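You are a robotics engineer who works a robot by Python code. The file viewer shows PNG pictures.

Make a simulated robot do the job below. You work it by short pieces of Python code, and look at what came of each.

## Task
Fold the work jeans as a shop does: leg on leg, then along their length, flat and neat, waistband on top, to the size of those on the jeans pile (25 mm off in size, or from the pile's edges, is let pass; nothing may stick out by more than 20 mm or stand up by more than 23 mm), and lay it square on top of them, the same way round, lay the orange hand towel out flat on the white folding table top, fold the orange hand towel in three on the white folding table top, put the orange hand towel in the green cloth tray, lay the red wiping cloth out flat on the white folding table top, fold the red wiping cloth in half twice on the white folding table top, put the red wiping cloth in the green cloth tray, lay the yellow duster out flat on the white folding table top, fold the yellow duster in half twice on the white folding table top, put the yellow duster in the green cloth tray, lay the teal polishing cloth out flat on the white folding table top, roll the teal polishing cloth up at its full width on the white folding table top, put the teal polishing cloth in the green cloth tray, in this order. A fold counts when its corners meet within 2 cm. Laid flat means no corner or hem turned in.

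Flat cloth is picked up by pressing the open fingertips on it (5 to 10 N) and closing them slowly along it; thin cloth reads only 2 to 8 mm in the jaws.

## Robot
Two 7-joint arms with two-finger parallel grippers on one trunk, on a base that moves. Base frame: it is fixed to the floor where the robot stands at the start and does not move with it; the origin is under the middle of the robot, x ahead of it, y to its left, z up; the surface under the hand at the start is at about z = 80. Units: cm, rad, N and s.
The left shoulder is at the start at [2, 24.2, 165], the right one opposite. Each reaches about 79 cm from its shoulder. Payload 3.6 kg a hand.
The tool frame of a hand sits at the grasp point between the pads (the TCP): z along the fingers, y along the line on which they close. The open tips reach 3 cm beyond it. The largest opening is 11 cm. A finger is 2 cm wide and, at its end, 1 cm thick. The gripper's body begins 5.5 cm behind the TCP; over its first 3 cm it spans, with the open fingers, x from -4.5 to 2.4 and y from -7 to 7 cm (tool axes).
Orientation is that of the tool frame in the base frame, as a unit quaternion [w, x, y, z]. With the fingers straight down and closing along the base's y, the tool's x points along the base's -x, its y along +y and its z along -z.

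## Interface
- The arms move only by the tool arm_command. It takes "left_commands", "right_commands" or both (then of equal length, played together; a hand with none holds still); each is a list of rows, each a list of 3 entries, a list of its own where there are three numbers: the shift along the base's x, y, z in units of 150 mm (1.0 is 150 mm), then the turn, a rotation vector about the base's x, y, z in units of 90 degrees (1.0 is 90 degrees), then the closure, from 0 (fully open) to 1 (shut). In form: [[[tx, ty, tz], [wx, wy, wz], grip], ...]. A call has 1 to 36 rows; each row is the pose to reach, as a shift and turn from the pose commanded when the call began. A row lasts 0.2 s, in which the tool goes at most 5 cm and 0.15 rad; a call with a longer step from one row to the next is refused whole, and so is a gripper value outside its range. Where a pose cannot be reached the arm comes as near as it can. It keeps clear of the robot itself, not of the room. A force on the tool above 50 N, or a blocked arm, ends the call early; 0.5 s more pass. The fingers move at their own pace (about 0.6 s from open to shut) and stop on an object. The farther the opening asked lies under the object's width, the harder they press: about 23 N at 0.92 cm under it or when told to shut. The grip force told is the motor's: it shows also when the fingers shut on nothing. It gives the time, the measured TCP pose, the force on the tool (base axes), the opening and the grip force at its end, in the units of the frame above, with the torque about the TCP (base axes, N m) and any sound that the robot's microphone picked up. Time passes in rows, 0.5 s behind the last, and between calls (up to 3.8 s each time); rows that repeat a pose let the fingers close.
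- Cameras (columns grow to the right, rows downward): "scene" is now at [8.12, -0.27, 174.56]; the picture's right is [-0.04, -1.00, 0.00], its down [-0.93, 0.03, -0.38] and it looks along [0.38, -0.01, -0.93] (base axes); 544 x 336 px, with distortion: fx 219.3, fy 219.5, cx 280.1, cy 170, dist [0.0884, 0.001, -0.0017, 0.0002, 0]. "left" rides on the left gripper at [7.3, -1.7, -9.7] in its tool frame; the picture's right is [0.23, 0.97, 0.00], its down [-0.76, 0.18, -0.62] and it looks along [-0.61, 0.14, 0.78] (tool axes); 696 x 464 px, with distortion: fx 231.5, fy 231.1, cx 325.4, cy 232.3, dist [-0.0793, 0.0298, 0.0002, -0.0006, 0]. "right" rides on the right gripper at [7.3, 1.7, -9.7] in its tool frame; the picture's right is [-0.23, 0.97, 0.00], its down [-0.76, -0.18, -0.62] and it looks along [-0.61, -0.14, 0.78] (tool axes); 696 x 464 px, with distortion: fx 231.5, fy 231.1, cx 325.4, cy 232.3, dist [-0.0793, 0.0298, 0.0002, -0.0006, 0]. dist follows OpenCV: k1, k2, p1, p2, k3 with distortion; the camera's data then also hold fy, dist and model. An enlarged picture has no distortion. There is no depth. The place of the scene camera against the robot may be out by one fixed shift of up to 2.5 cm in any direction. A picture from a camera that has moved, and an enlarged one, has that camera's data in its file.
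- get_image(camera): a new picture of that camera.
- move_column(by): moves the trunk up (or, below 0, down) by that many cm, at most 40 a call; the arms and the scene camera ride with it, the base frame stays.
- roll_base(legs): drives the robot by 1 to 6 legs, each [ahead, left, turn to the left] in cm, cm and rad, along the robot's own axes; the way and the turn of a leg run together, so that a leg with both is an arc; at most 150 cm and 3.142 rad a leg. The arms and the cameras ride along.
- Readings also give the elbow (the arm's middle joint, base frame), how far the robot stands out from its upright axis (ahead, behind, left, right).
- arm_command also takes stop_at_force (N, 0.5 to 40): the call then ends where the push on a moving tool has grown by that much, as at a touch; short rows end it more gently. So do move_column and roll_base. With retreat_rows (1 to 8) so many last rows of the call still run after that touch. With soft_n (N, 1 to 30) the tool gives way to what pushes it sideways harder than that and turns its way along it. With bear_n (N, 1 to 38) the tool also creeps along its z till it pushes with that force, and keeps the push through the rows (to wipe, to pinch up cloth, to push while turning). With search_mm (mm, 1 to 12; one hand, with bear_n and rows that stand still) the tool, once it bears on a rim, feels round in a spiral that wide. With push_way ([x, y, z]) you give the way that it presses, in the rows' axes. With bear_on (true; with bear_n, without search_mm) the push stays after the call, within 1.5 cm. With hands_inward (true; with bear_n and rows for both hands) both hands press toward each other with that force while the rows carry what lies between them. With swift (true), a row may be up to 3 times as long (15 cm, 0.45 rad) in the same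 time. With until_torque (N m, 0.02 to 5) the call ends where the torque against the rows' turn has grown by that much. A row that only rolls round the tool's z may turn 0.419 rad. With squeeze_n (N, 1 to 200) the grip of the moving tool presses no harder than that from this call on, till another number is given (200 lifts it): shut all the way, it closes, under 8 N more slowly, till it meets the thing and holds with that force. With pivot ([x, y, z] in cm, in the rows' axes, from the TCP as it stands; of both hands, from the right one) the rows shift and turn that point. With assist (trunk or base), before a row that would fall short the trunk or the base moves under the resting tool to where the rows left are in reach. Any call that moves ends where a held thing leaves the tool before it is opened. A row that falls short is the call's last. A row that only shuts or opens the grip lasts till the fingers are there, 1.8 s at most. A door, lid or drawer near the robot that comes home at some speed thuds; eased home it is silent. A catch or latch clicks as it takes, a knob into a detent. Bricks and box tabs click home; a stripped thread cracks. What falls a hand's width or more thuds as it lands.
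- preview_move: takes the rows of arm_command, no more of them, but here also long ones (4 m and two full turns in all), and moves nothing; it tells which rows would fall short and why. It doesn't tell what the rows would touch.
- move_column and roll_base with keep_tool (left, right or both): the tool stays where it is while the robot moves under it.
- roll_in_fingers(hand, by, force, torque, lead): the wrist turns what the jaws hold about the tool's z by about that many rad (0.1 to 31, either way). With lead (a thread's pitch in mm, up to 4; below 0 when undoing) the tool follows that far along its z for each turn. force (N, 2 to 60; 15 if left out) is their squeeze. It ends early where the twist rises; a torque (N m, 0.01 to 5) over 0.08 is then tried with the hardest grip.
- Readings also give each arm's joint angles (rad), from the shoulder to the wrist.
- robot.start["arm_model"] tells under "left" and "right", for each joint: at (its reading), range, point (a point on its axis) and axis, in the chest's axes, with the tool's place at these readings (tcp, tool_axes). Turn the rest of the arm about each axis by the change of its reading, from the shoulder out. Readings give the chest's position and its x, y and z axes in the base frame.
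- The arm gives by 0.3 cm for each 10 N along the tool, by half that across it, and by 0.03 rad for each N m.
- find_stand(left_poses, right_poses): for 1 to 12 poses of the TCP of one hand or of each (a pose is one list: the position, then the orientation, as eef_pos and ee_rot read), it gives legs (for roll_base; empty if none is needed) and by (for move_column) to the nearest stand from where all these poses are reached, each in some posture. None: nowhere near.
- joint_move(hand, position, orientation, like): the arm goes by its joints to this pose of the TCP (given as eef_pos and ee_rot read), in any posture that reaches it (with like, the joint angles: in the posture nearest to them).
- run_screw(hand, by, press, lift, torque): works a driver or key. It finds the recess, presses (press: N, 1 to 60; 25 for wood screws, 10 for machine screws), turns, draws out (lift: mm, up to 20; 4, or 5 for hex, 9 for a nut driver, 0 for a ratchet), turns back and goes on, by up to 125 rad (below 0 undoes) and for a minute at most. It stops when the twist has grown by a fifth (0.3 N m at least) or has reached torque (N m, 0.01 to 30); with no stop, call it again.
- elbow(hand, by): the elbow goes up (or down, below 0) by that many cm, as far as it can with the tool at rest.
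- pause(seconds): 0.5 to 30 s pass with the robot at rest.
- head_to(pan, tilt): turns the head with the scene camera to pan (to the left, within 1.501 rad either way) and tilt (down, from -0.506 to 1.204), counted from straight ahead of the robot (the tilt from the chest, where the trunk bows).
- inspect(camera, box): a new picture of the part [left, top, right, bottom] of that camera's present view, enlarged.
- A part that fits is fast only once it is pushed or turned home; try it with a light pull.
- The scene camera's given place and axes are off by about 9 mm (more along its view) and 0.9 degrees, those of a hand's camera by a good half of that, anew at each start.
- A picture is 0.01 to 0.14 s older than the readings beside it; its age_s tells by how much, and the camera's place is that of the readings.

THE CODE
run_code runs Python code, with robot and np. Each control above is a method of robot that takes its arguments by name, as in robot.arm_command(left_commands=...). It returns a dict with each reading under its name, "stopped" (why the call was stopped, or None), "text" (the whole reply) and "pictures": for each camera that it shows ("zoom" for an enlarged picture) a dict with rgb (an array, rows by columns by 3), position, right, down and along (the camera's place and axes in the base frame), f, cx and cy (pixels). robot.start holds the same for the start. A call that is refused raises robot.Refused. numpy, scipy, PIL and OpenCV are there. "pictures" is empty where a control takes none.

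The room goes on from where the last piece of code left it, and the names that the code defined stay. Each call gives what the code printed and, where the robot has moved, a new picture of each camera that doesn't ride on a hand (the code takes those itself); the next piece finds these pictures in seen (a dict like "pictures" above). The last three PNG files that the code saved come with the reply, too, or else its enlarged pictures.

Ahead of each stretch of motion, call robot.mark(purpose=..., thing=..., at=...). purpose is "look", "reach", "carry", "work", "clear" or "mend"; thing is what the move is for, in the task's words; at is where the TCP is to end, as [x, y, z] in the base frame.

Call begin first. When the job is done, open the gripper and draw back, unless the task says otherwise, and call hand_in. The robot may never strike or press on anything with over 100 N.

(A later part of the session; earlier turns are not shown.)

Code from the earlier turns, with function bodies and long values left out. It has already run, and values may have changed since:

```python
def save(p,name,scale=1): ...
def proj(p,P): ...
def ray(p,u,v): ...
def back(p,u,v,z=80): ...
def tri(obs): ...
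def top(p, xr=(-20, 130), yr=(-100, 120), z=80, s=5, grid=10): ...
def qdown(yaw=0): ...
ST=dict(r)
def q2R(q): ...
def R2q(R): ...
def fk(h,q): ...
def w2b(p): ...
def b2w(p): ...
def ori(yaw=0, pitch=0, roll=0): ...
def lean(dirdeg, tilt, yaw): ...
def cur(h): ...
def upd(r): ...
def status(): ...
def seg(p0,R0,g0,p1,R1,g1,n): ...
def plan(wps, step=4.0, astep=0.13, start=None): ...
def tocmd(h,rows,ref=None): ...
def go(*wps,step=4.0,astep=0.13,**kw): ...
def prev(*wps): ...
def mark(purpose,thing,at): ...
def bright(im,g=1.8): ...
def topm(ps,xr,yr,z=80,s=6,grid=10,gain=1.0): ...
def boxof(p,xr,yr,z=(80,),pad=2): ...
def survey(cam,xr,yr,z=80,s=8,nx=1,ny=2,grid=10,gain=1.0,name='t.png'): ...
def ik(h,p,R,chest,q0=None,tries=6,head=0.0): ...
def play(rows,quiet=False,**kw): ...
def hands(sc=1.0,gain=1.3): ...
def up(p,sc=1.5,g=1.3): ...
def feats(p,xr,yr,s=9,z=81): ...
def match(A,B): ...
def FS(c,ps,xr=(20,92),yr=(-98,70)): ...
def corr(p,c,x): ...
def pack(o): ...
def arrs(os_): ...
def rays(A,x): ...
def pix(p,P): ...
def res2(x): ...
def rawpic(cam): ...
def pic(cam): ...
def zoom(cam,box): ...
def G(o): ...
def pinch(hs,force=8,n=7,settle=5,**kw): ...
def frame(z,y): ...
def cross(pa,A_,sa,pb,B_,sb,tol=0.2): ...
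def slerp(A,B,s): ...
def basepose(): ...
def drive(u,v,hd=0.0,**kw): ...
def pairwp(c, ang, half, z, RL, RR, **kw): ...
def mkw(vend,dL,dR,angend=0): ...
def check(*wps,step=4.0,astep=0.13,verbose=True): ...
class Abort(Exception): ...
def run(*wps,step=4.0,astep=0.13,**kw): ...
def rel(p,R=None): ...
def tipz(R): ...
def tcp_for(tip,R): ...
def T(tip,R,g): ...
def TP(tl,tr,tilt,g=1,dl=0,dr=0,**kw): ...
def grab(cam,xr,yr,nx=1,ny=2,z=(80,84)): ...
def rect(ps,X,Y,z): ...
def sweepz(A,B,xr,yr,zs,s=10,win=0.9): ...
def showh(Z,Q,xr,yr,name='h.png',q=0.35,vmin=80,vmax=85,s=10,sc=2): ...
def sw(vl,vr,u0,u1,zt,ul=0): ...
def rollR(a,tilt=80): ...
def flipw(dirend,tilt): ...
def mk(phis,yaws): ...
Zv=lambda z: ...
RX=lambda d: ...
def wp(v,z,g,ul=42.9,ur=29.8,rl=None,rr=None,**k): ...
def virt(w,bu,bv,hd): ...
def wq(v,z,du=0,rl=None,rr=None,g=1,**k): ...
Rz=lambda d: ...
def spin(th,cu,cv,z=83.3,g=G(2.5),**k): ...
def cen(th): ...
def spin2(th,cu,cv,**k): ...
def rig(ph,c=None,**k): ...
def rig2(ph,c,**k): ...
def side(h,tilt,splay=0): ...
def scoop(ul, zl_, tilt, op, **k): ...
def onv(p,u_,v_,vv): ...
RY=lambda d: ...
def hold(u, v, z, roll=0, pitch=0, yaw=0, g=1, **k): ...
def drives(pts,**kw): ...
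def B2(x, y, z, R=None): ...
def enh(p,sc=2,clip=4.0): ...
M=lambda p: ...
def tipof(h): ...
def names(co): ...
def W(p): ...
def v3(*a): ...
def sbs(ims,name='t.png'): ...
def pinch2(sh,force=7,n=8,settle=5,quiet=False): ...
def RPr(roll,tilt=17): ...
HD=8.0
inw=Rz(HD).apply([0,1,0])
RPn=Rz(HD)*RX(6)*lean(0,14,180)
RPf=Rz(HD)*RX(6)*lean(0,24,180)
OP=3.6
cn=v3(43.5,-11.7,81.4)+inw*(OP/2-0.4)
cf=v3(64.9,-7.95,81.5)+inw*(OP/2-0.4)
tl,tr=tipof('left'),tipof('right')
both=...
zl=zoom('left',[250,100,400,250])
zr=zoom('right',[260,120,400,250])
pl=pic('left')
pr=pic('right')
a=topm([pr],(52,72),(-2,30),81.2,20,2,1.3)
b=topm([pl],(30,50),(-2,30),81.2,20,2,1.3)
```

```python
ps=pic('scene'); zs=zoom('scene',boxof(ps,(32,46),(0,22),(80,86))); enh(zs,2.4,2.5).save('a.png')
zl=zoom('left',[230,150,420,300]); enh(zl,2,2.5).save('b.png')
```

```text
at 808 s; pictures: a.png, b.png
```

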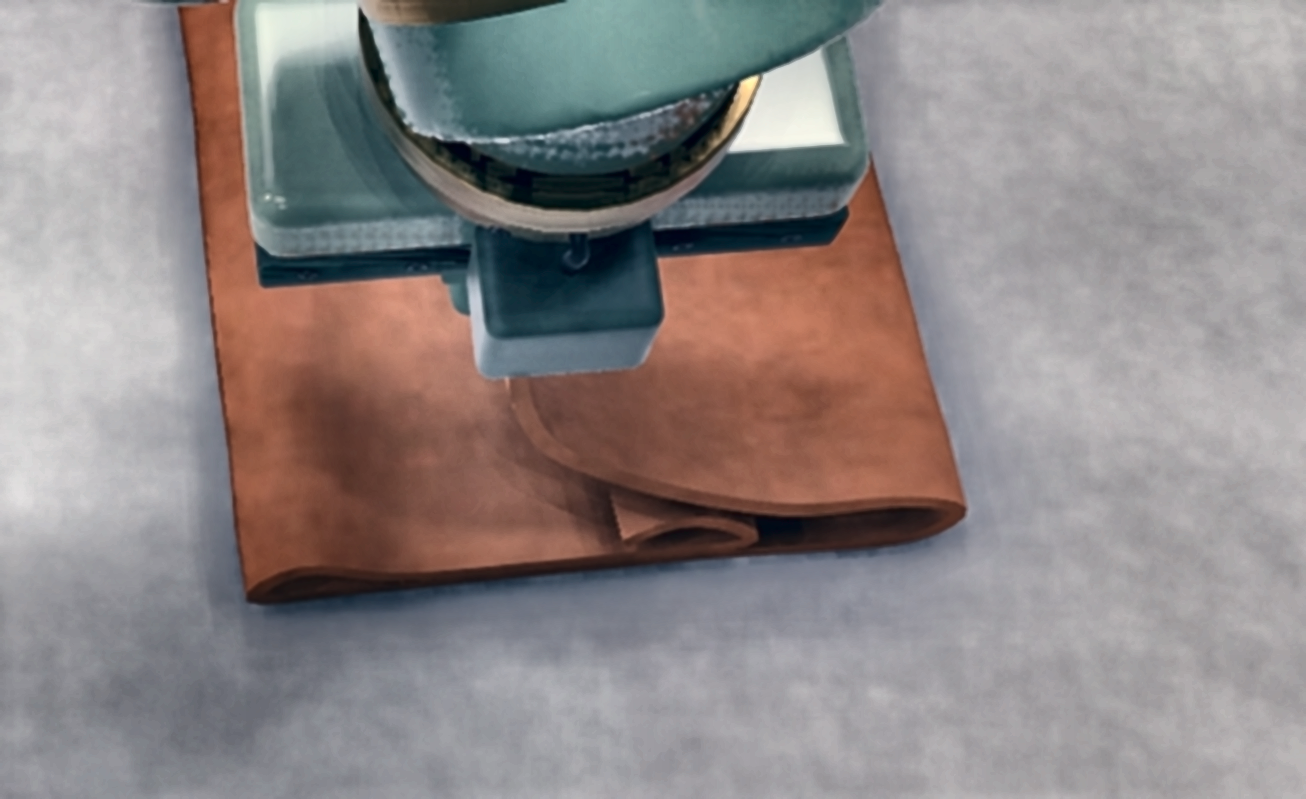

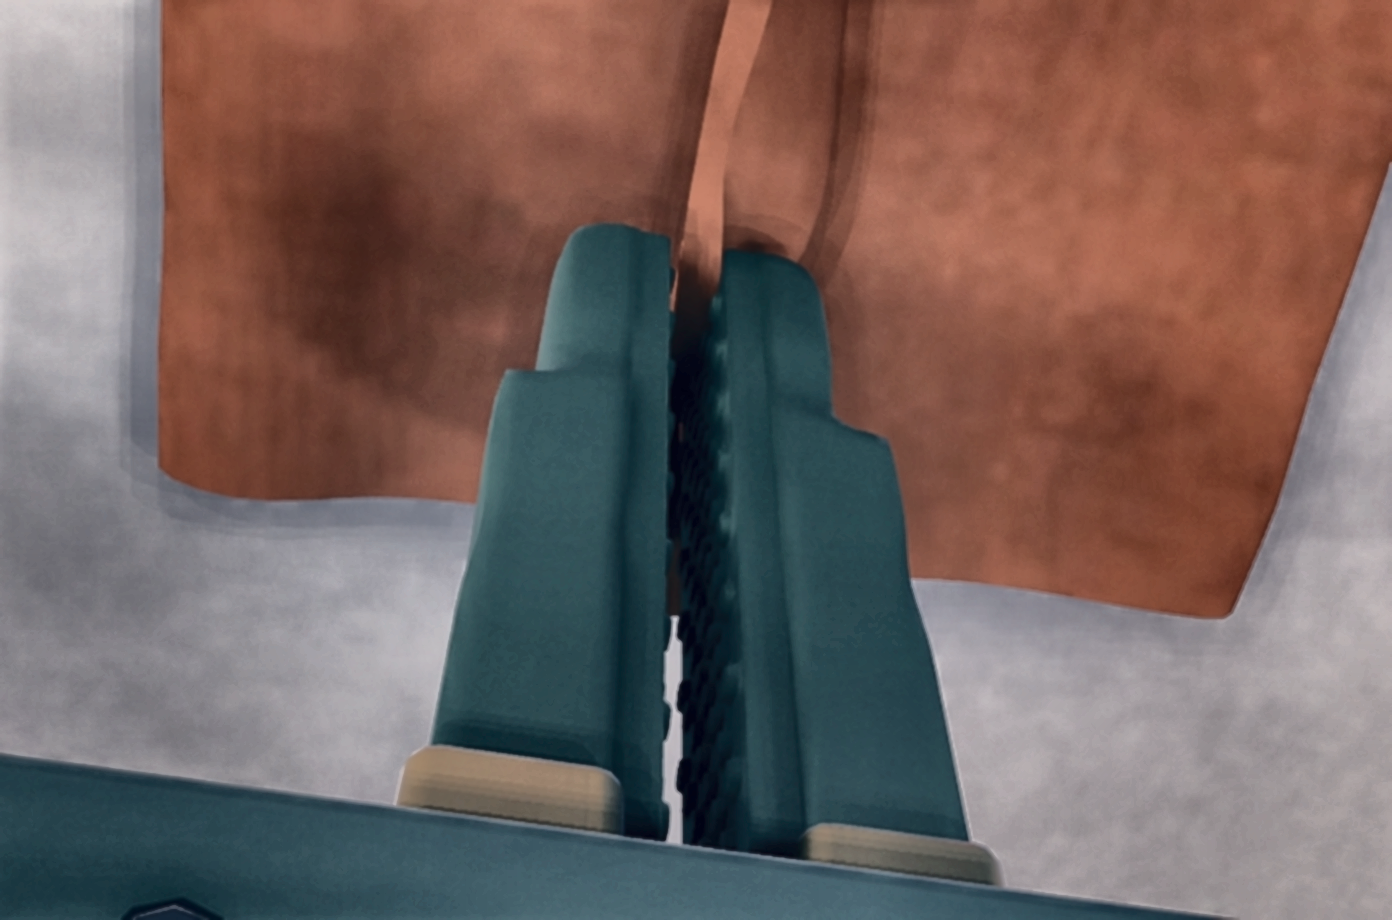

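```python
tl,tr=tipof('left'),tipof('right')
mark('mend','orange hand towel',(62,4,87))
run(both(-inw*1.5+v3(0,0,-2.6),-3),both(-inw*4+v3(0,0,-2.8),-3),step=1.5)
drive(-1.6,5.0,5.0)
ps=pic('scene'); zs=zoom('scene',boxof(ps,(32,46),(-4,22),(80,86))); enh(zs,2.4,2.5).save('a.png'); hands()
print(tipof('left'),tipof('right'))
```

```text
> stops so far: 1
left p [39.7 10.3 86.2] z [ 0.24 -0.02 -0.97] y [ 0.13 -0.99  0.05] F [ 0.1 -0.7  1.1] open 0.39 gf 23.0 q [ 1.34 -0.09 -1.86  1.38 -2.53  1.47  1.27] elb [ 30.  37. 114.]
right p [60.7 13.9 86.4] z [ 0.41  0.01 -0.91] y [ 0.14 -0.99  0.05] F [-0.4  0.7  0.5] open 0.27 gf 22.6 q [ 1.38  0.1  -1.82  0.87 -2.32  1.1   0.65] elb [ 34.  -5. 115.]
base [-3.3 16. ] 0.086 chest [  0.5  16.3 125. ] stands [68.0, 32.2, 30.0, 31.9] t 810.1 stopped None
left p [41.5 -0.9 86.4] z [ 0.24 -0.02 -0.97] y [ 0.14 -0.99  0.05] F [-0.5 -0.9  0.4] open 0.39 gf 22.8 q [ 1.34 -0.09 -1.86  1.38 -2.53  1.47  1.27] elb [ 31.  26. 114.]
right p [62.4  2.8 86.5] z [ 0.41  0.01 -0.91] y [ 0.14 -0.99  0.05] F [-0.  -0.9  0.2] open 0.27 gf 23.7 q [ 1.38  0.1  -1.82  0.87 -2.32  1.1   0.65] elb [ 36. -16. 115.]
base [-1.2  4.6] 0.087 chest [  2.3   5.1 124.9] stands [68.0, 32.5, 29.8, 32.0] t 811.7 stopped None
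[42.24455566 -0.96699173 83.43931774] [63.65268433  2.81396063 83.74126731]
at 812 s; pictures: scene, a.png, hands.png
```

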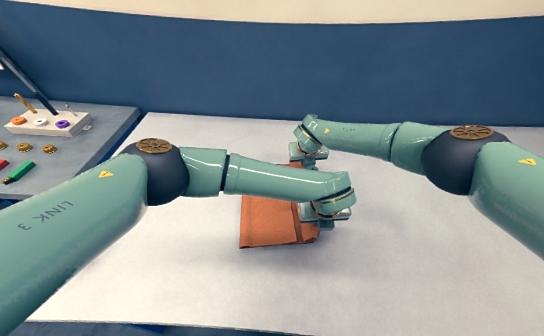

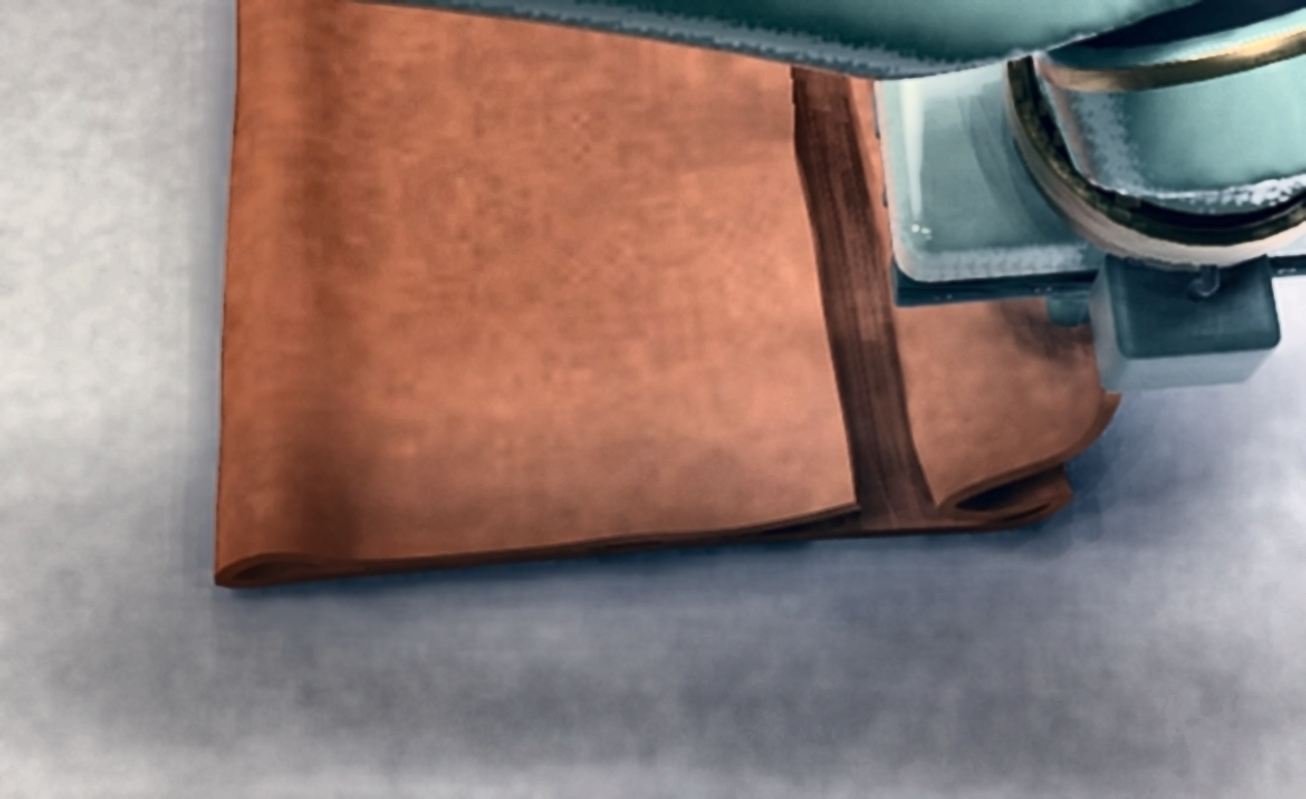

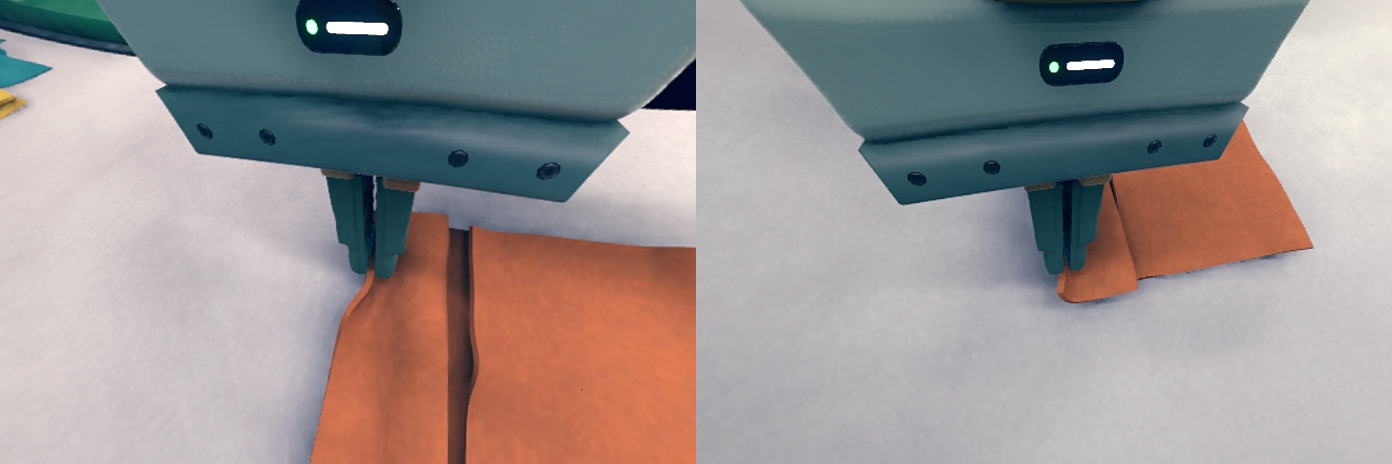

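```python
tl,tr=tipof('left'),tipof('right')
mark('work','orange hand towel',(61,22,85))
run(both(v3(0,0,8.8),-3),step=2.5)
drive(-2.8,15.2,5.0)
print(tipof('left'),tipof('right'))
ps=pic('scene'); zs=zoom('scene',boxof(ps,(32,46),(-4,22),(80,90))); enh(zs,2.4,2.5).save('a.png')
pl=pic('left'); pr=pic('right')
a=topm([pr],(52,72),(-2,30),81.0,20,2,1.3); b=topm([pl],(30,50),(-2,30),81.0,20,2,1.3)
sbs([a,b],'b.png')
```

```text
> stops so far: 1
left p [41.7 -0.6 95. ] z [ 0.25 -0.02 -0.97] y [ 0.14 -0.99  0.05] F [ 0.7 -0.1  0.6] open 0.39 gf 22.9 q [ 1.52 -0.06 -1.78  1.54 -2.45  1.61  1.25] elb [ 33.  28. 120.]
right p [62.5  2.7 95.4] z [ 0.41  0.01 -0.91] y [ 0.14 -0.99  0.06] F [-0.3  1.1 -0.7] open 0.27 gf 23.2 q [ 1.56  0.2  -1.82  1.1  -2.3   1.27  0.65] elb [ 37. -19. 121.]
base [-1.2  4.7] 0.089 chest [  2.2   5.2 124.9] stands [67.9, 32.5, 29.8, 34.9] t 813.1 stopped None
left p [40.1  9.9 95.1] z [ 0.25 -0.02 -0.97] y [ 0.13 -0.99  0.05] F [ 0.1 -0.6  0.4] open 0.39 gf 23.3 q [ 1.52 -0.06 -1.78  1.54 -2.45  1.61  1.25] elb [ 31.  38. 120.]
right p [60.7 13.3 95.3] z [ 0.41  0.01 -0.91] y [ 0.14 -0.99  0.05] F [ 0.1  0.1 -0.4] open 0.27 gf 23.2 q [ 1.56  0.2  -1.82  1.11 -2.3   1.27  0.65] elb [ 36.  -9. 121.]
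base [-3.1 15.8] 0.084 chest [  0.7  15.8 125. ] stands [67.9, 32.3, 29.7, 34.9] t 815.0 stopped None
[40.83695139  9.83291026 92.16538263] [61.93113403 13.29735017 92.54090449]
at 815 s; pictures: scene, a.png, b.png
```

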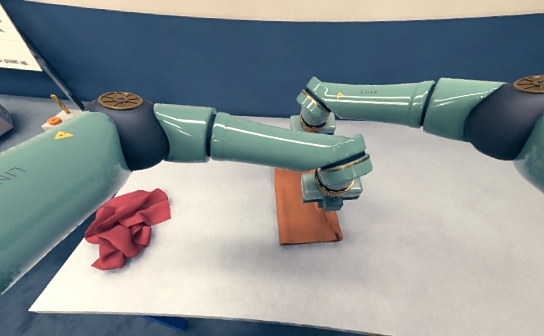

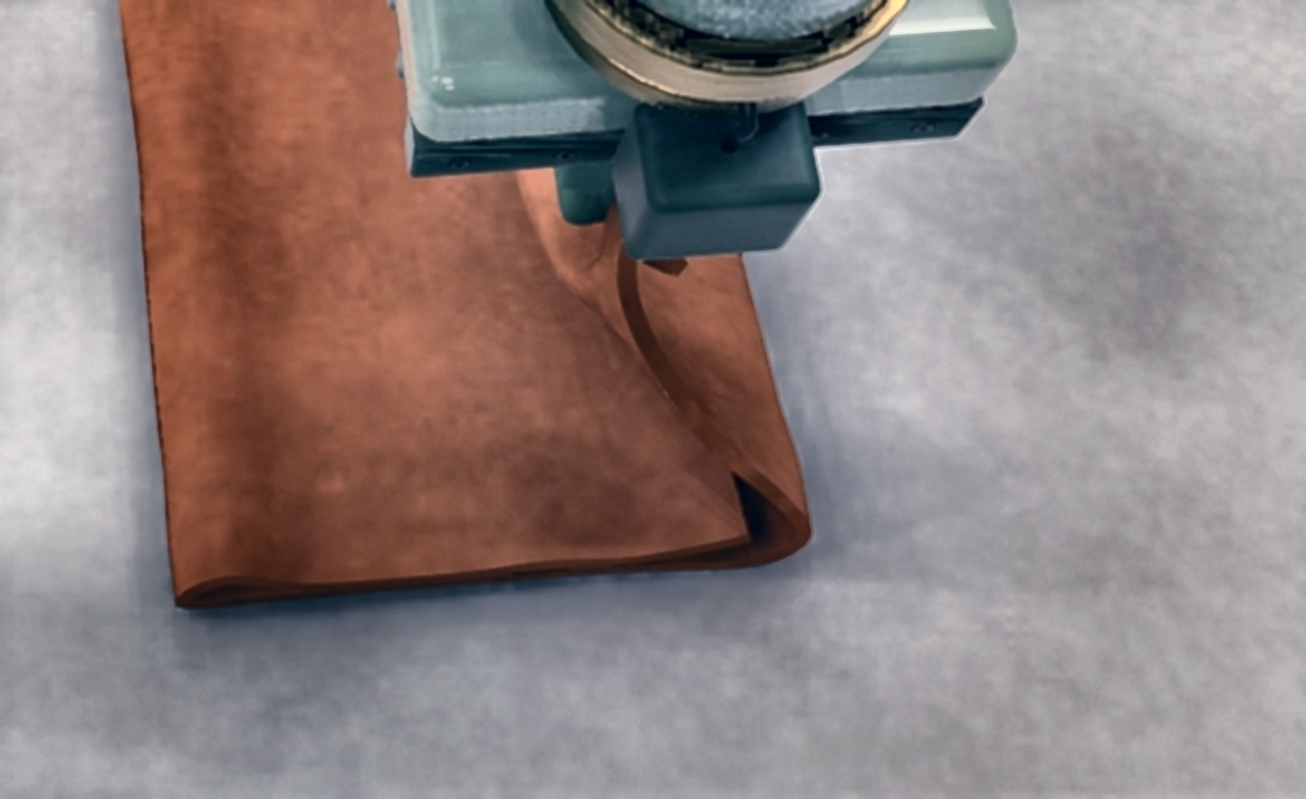

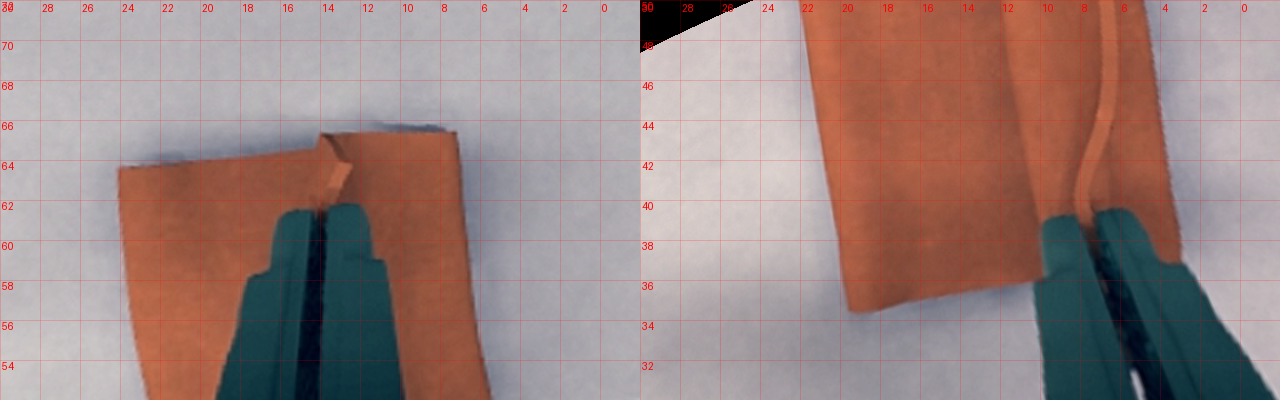

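```python
tl,tr=tipof('left'),tipof('right')
def Rn_(roll): return Rz(HD)*RX(roll)*lean(0,14,180)
def Rf_(roll,t=30): return Rz(HD)*RX(roll)*lean(0,t,180)
en=v3(38.9,17.6,82.5); ef=v3(61.5,21.6,82.8)
wps=[dict(left=T(tl+(en-tl)*0.6+v3(0,0,0.8),Rn_(-10),1.0),right=T(tr+(ef-tr)*0.6+v3(0,0,0.8),Rf_(-5,28),1.0)),
     dict(left=T(en,Rn_(-15),1.0),right=T(ef,Rf_(-6,32),1.0))]
run(*wps,step=2)
ps=pic('scene'); zs=zoom('scene',boxof(ps,(32,46),(-2,24),(80,86))); enh(zs,2.4,2.5).save('a.png')
pl=pic('left'); pr=pic('right')
a=topm([pr],(52,72),(-2,30),81.2,20,2,1.3); b=topm([pl],(30,50),(-2,30),81.2,20,2,1.3)
sbs([a,b],'b.png')
```

```text
> stops so far: 1
left p [38.  18.2 85.4] z [ 0.28 -0.21 -0.94] y [ 0.13 -0.96  0.26] F [3.1 0.3 0.4] open 0.39 gf 22.7 q [ 1.26  0.31 -1.81  1.76 -2.69  1.27  1.41] elb [ 28.  50. 112.]
right p [59.7 21.7 85.3] z [ 0.54 -0.01 -0.84] y [ 0.14 -0.98  0.1 ] F [-3.4 -1.6 -0.3] open 0.27 gf 22.7 q [ 1.31 -0.17 -1.88  0.64 -2.49  1.05  0.83] elb [ 32.   2. 113.]
base [-3.1 15.8] 0.084 chest [  0.7  15.9 125. ] stands [65.4, 32.3, 37.2, 30.3] t 817.1 stopped None
at 817 s; pictures: scene, a.png, b.png
```

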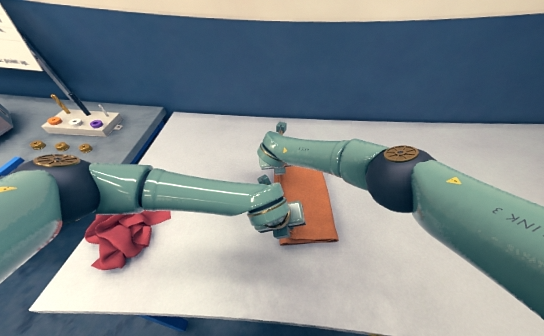

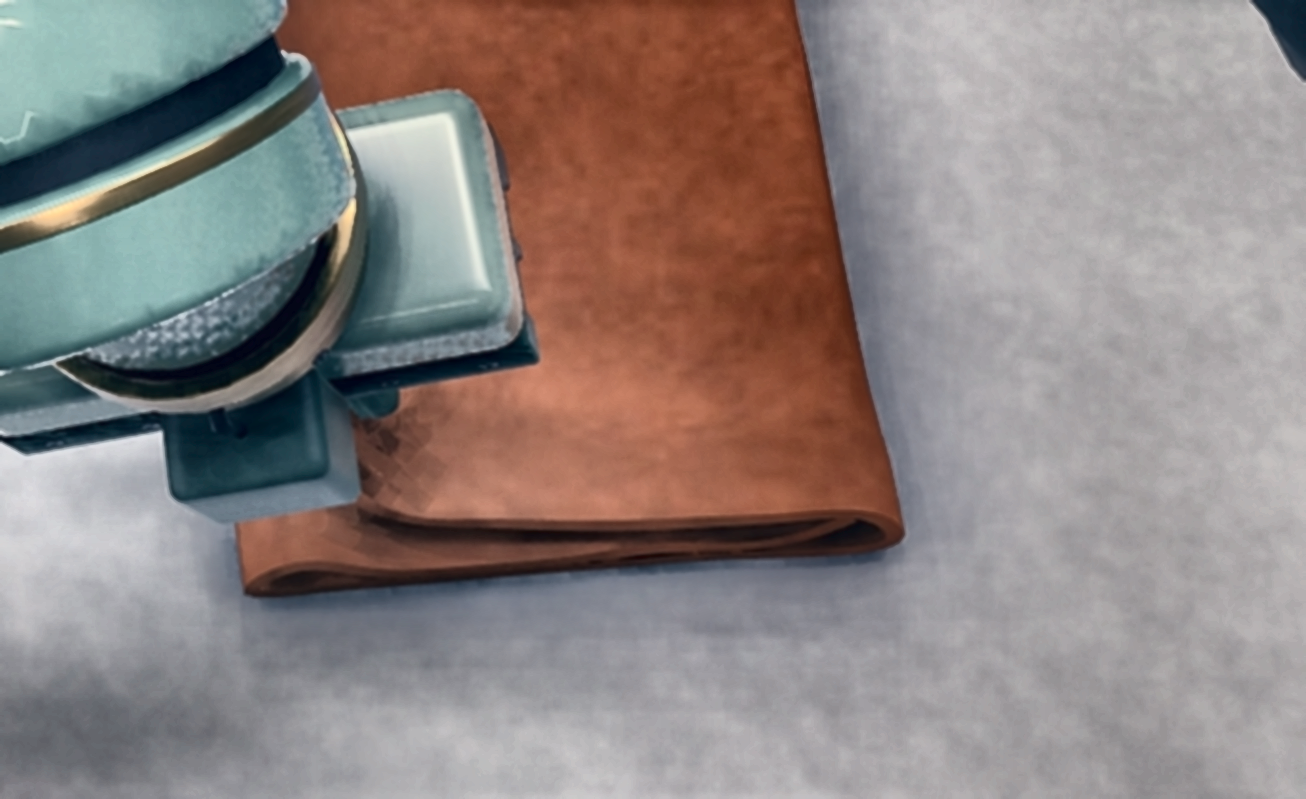

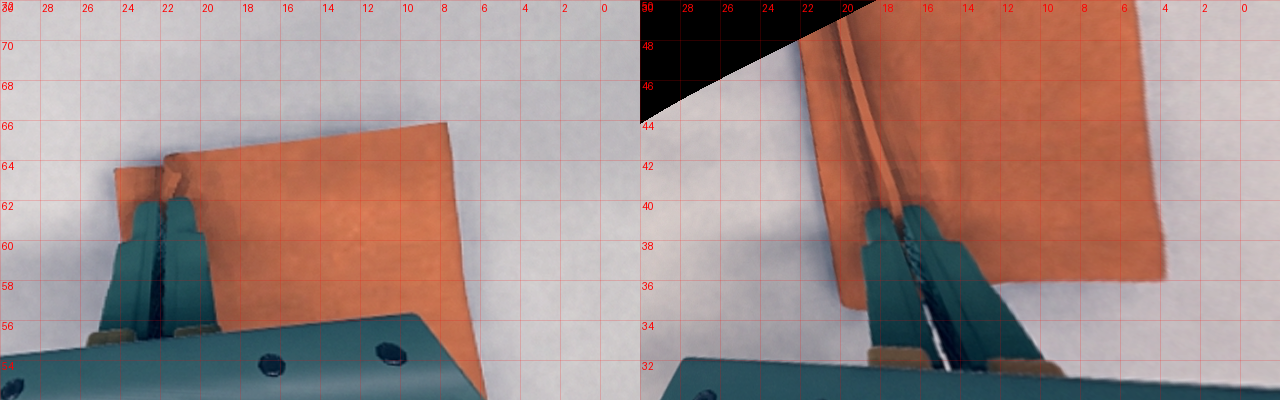

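```python
mark('clear','orange hand towel',(58,28,95))
en2=en+v3(0.3,0,0); ef2=ef+v3(-0.5,0,0)
w0=dict(left=T(en2,Rn_(-12),1.0),right=T(ef2,Rf_(-6,32),1.0),n=1)
w1=dict(left=T(en2+inw*0.4+v3(0,0,0.2),Rn_(-5),G(3)),right=T(ef2+inw*0.4+v3(0,0,0.1),Rf_(-3,32),G(3)),n=3)
w2=dict(left=T(en2+inw*3.6+v3(0,0,0.2),Rn_(-3),G(3)),right=T(ef2+inw*3.2+v3(0,0,0.1),Rf_(2,34),G(3)),step=1.5)
w3=dict(left=T(en2+inw*5+v3(0,0,6),Rn_(0),G(3)),right=T(ef2+inw*3+v3(-1,0,6),Rf_(2,34),G(3)))
w4=dict(left=T(v3(38,34,94),Rn_(0),G(4)),right=T(v3(60,6,97),Rf_(2,34),G(4)))
run(w0,w1,w2,w3,w4,step=3.5)
survey('scene',(28,74),(-10,40),z=81.2,s=18,nx=1,ny=1,grid=2,gain=1.1)
ps=pic('scene'); zs=zoom('scene',boxof(ps,(32,46),(-2,24),(80,86))); enh(zs,2.4,2.5).save('a.png')
```

```text
> stops so far: 1
left p [37.2 33.9 96.9] z [ 0.24  0.03 -0.97] y [ 0.14 -0.99  0.  ] F [-0.3 -0.8  0. ] open 3.94 gf 0.1 q [ 1.66  0.69 -1.88  2.13 -2.46  1.55  1.14] elb [ 25.  60. 124.]
right p [58.5  5.7 99.8] z [ 0.55  0.11 -0.83] y [ 0.14 -0.99 -0.03] F [-0.3  0.  -0.6] open 3.99 gf 0.0 q [ 1.66  0.57 -1.85  1.61 -2.48  1.16  0.93] elb [ 34. -20. 124.]
base [-3.1 15.8] 0.084 chest [  0.7  15.9 125. ] stands [63.0, 32.3, 48.8, 45.9] t 820.9 stopped None
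at 821 s; pictures: scene, t.png, a.png
```

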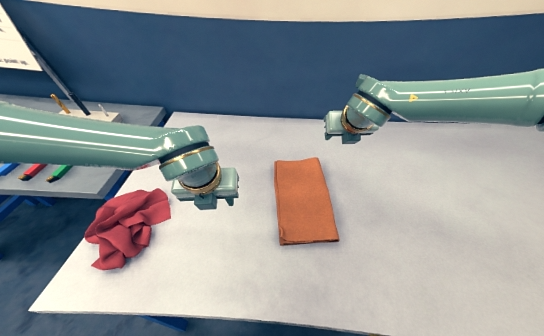

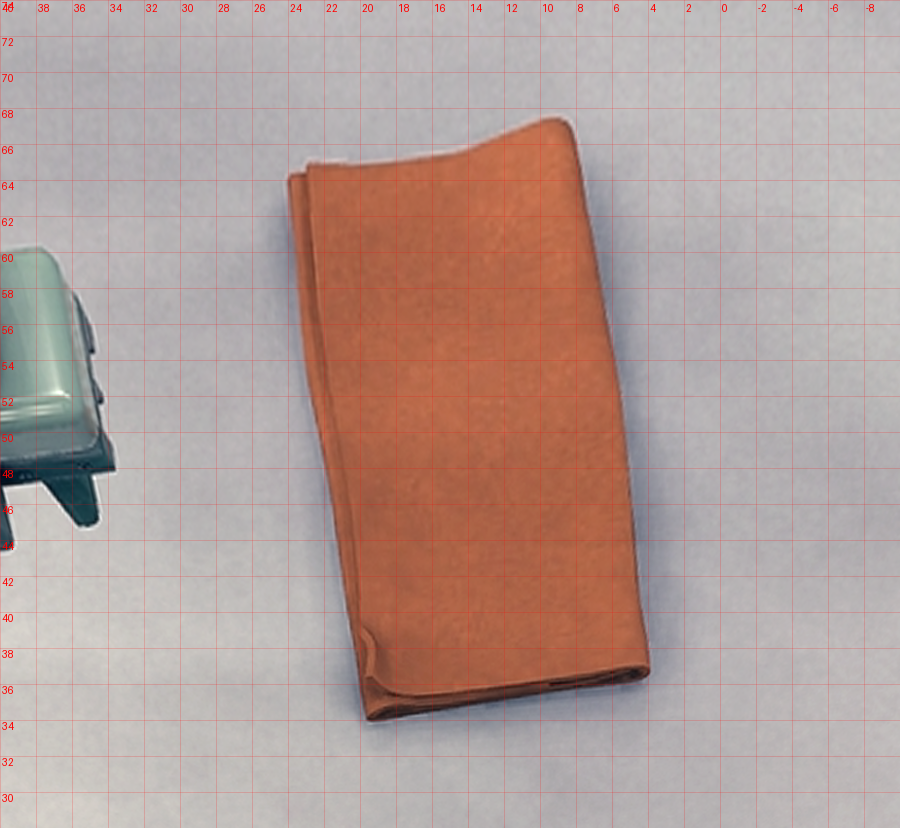

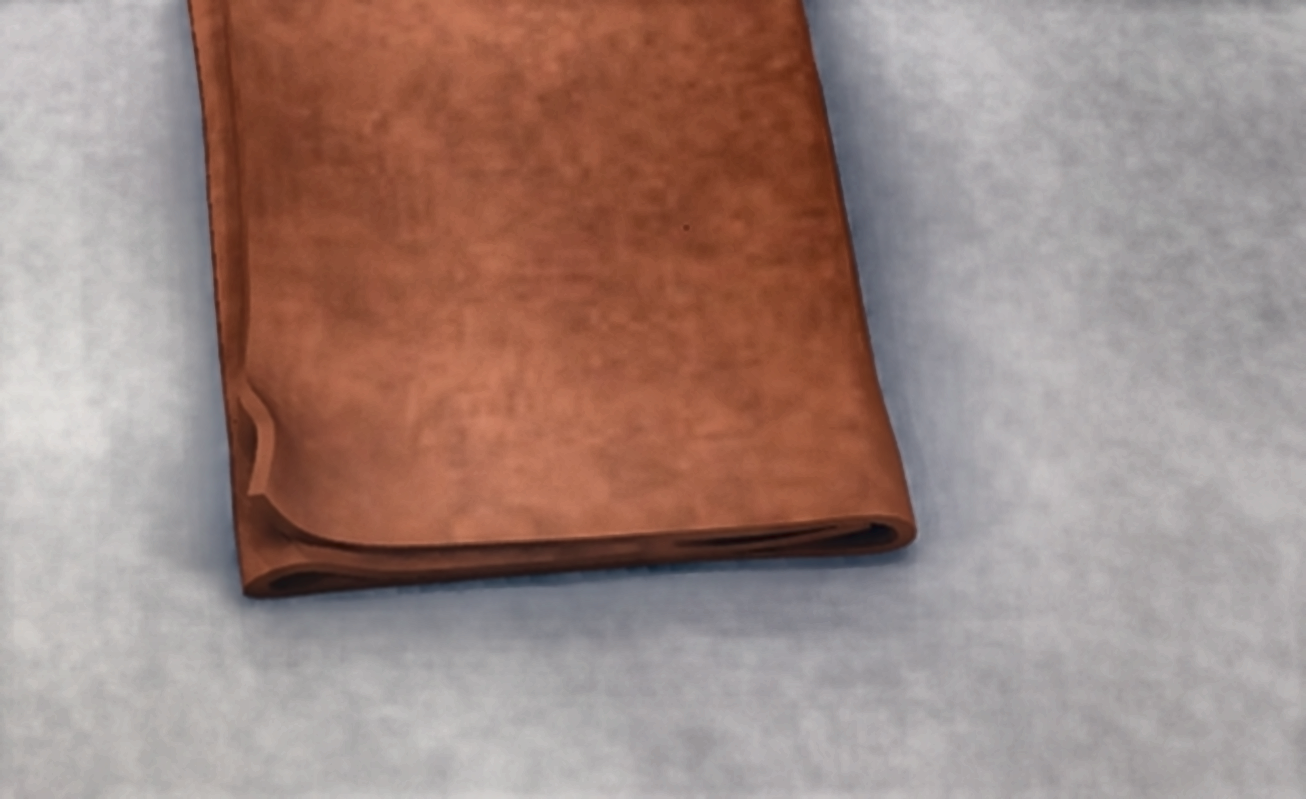

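```python
pl=pic('left'); pr=pic('right')
zl=zoom('left',boxof(pl,(32,42),(14,23),(80,84))); zr=zoom('right',boxof(pr,(60,68),(5,26),(80,84)))
enh(zl,1.6,2.5).save('a.png'); enh(zr,1.8,2.5).save('b.png')
```

```text
at 821 s; pictures: a.png, b.png
```

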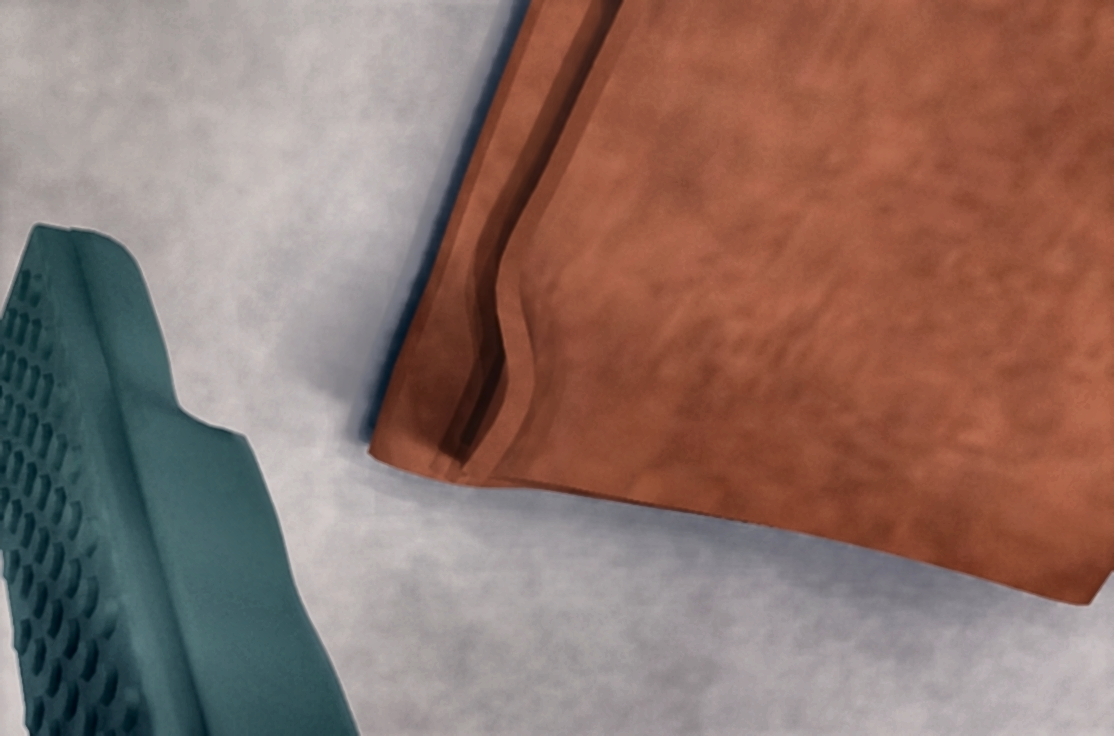

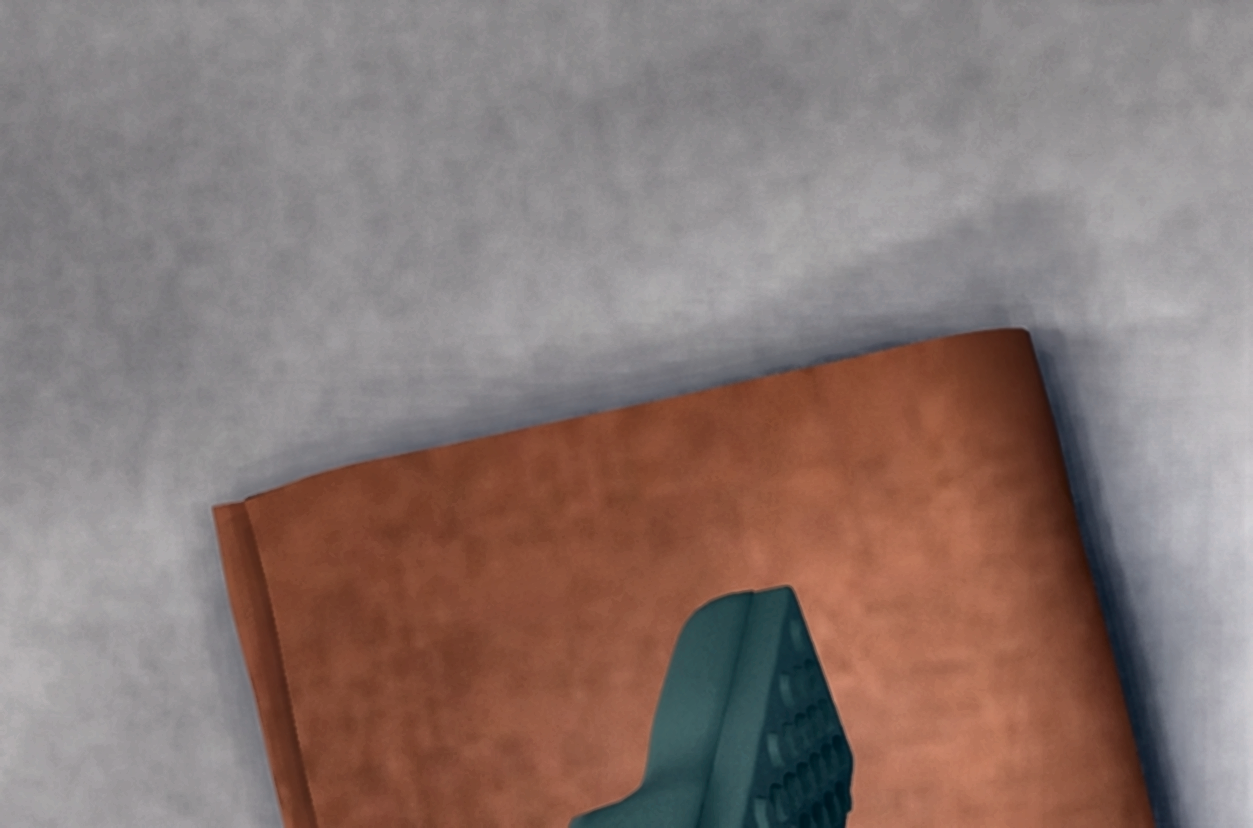

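```python
Pc,res_=tri([(zl,468/1.6,480/1.6),(zs,258/2.4,495/2.4)]); print(Pc,res_)
RLp=Rz(8)*lean(0,5,180); RRp=Rz(8)*lean(0,26,180)
a0=v3(37.0,16.8,84.8); a1=v3(36.3,17.6,82.6); a2=v3(35.7,19.2,81.9)
b1=v3(64.2,9.8,82.6)
mark('work','orange hand towel',a2+v3(0,0,3))
run(dict(left=T(a0+v3(0,3,3),RLp,0.97),right=T(b1+v3(-0.5,0,4),RRp,0.97)),dict(left=T(a0,RLp,1.0),right=T(b1+v3(0,0,2),RRp,1.0)),
    dict(left=T(a1,RLp,1.0),right=T(b1+v3(0,0,0.7),RRp,1.0),step=1.5),dict(left=T(a2,RLp,1.0),right=T(b1-v3(0,0,0.4),RRp,1.0),step=1))
go(dict(left=(),right=(),n=7),bear_n=8)
print(tipof('left'),tipof('right'))
l,r=tipof('left'),tipof('right')
mark('clear','orange hand towel',v3(38,30,95))
run(dict(left=T(l+v3(0,0,3),RLp,1.0),right=T(r+v3(0,0,3),RRp,1.0)),dict(left=T(v3(38,30,92),Rz(8)*lean(0,14,180),G(4)),right=T(v3(59,3,95),RRp,G(4))))
survey('scene',(28,74),(-10,40),z=81.2,s=18,nx=1,ny=1,grid=2,gain=1.1)
ps=pic('scene'); zs=zoom('scene',boxof(ps,(32,46),(-2,24),(80,86))); enh(zs,2.4,2.5).save('a.png')
```

```text
[35.36089921 19.40092868 83.4513585 ] [np.float64(0.04175842861432027), np.float64(0.04175842861431558)]
  > stops so far: 1
left p [35.4 19.1 84.7] z [ 0.08  0.01 -1.  ] y [ 0.14 -0.99  0.01] F [ 0.4 -0.9  0.7] open 0.0 gf 18.6 q [ 1.34  0.19 -1.88  1.67 -2.47  1.49  1.24] elb [ 29.  46. 114.]
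right p [62.9  9.6 84.7] z [ 0.43  0.06 -0.9 ] y [ 0.13 -0.99  0.  ] F [-1.1 -0.2  0. ] open 0.0 gf 17.6 q [ 1.34  0.17 -1.8   0.82 -2.24  0.94  0.61] elb [ 34.  -8. 114.]
base [-3.1 15.8] 0.084 chest [  0.6  15.9 124.9] stands [69.2, 32.3, 33.6, 33.9] t 823.2 stopped None
  > stops so far: 1
left p [35.4 19.2 83.8] z [ 0.09  0.   -1.  ] y [ 0.14 -0.99  0.01] F [-0.7  0.2  5.6] open 0.0 gf 17.5 q [ 1.32  0.18 -1.89  1.64 -2.48  1.47  1.24] elb [ 29.  46. 113.]
right p [63.2  9.7 84.1] z [ 0.43  0.06 -0.9 ] y [ 0.13 -0.99 -0.  ] F [-2.   0.2  5.8] open 0.0 gf 18.3 q [ 1.32  0.13 -1.79  0.74 -2.22  0.92  0.56] elb [ 34.  -7. 113.]
base [-3.1 15.8] 0.084 chest [  0.5  15.9 124.8] stands [69.6, 32.3, 33.5, 32.8] t 824.9 stopped None
[35.65850008 19.1909108  80.85139954] [64.45283364  9.86625792 81.36799481]
  > stops so far: 1
left p [37.4 29.9 94.7] z [ 0.23  0.04 -0.97] y [ 0.14 -0.99 -0.  ] F [0.4 0.1 0.1] open 3.96 gf 0.0 q [ 1.59  0.55 -1.88  2.06 -2.51  1.57  1.21] elb [ 27.  57. 122.]
right p [57.7  2.8 97.3] z [ 0.43  0.06 -0.9 ] y [ 0.14 -0.99  0.  ] F [ 1.6 -0.3  0.5] open 4.05 gf 0.1 q [ 1.64  0.59 -1.85  1.55 -2.34  1.2   0.75] elb [ 33. -21. 122.]
base [-3.1 15.8] 0.084 chest [  0.6  15.9 124.8] stands [63.5, 32.3, 44.8, 46.7] t 826.6 stopped None
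at 827 s; pictures: scene, t.png, a.png
```

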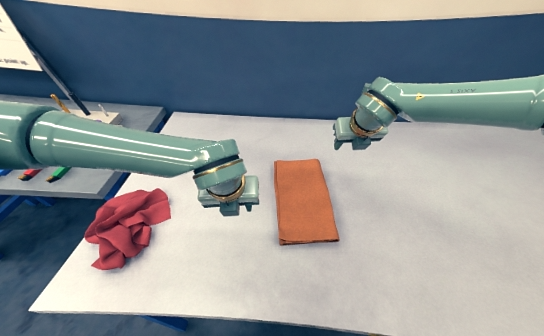

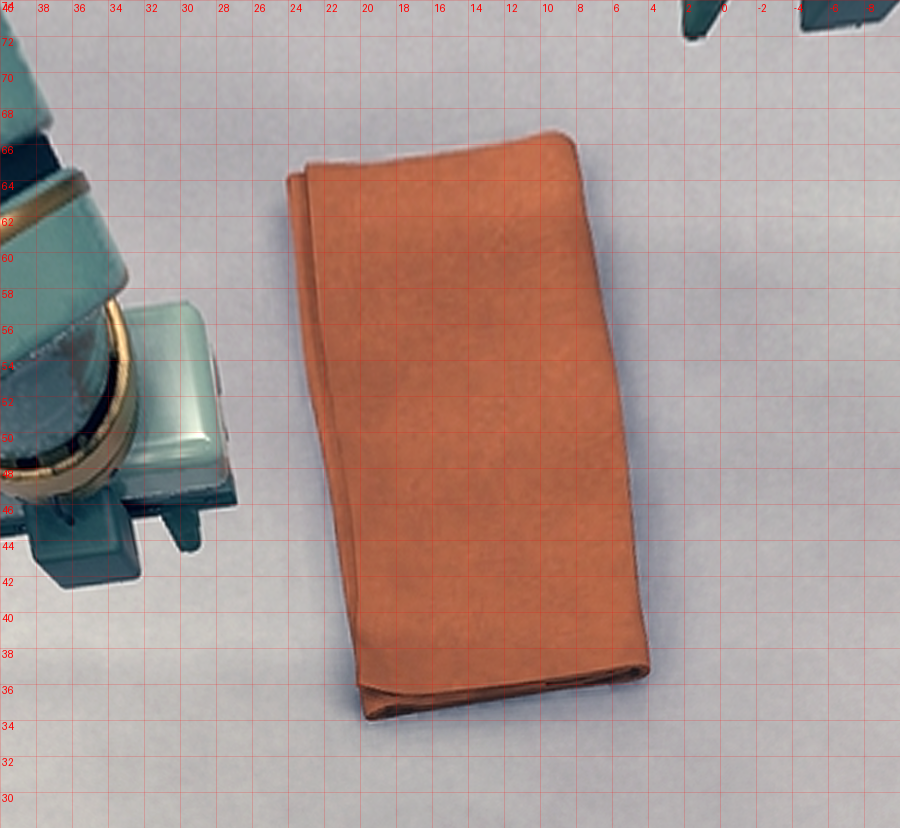

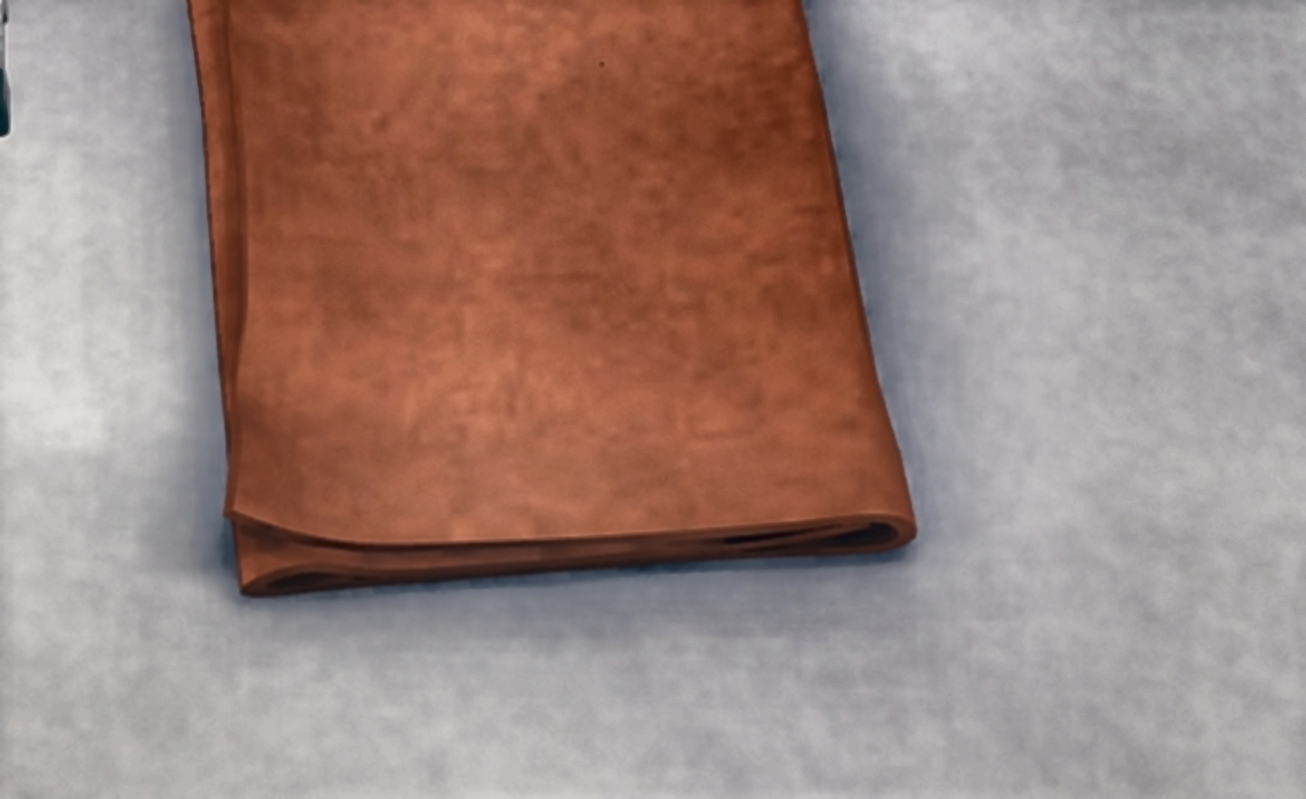

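```python
pl=pic('left'); pr=pic('right')
zl=zoom('left',boxof(pl,(32,42),(14,23),(80,84))); zr=zoom('right',boxof(pr,(60,68),(17,26),(80,84)))
zs2=zoom('scene',boxof(ps,(60,68),(5,26),(80,84)))
enh(zl,1.6,2.5).save('a.png'); enh(zr,1.6,2.5).save('b.png'); enh(zs2,2,2.5).save('c.png')
```

```text
at 827 s; pictures: a.png, b.png, c.png
```

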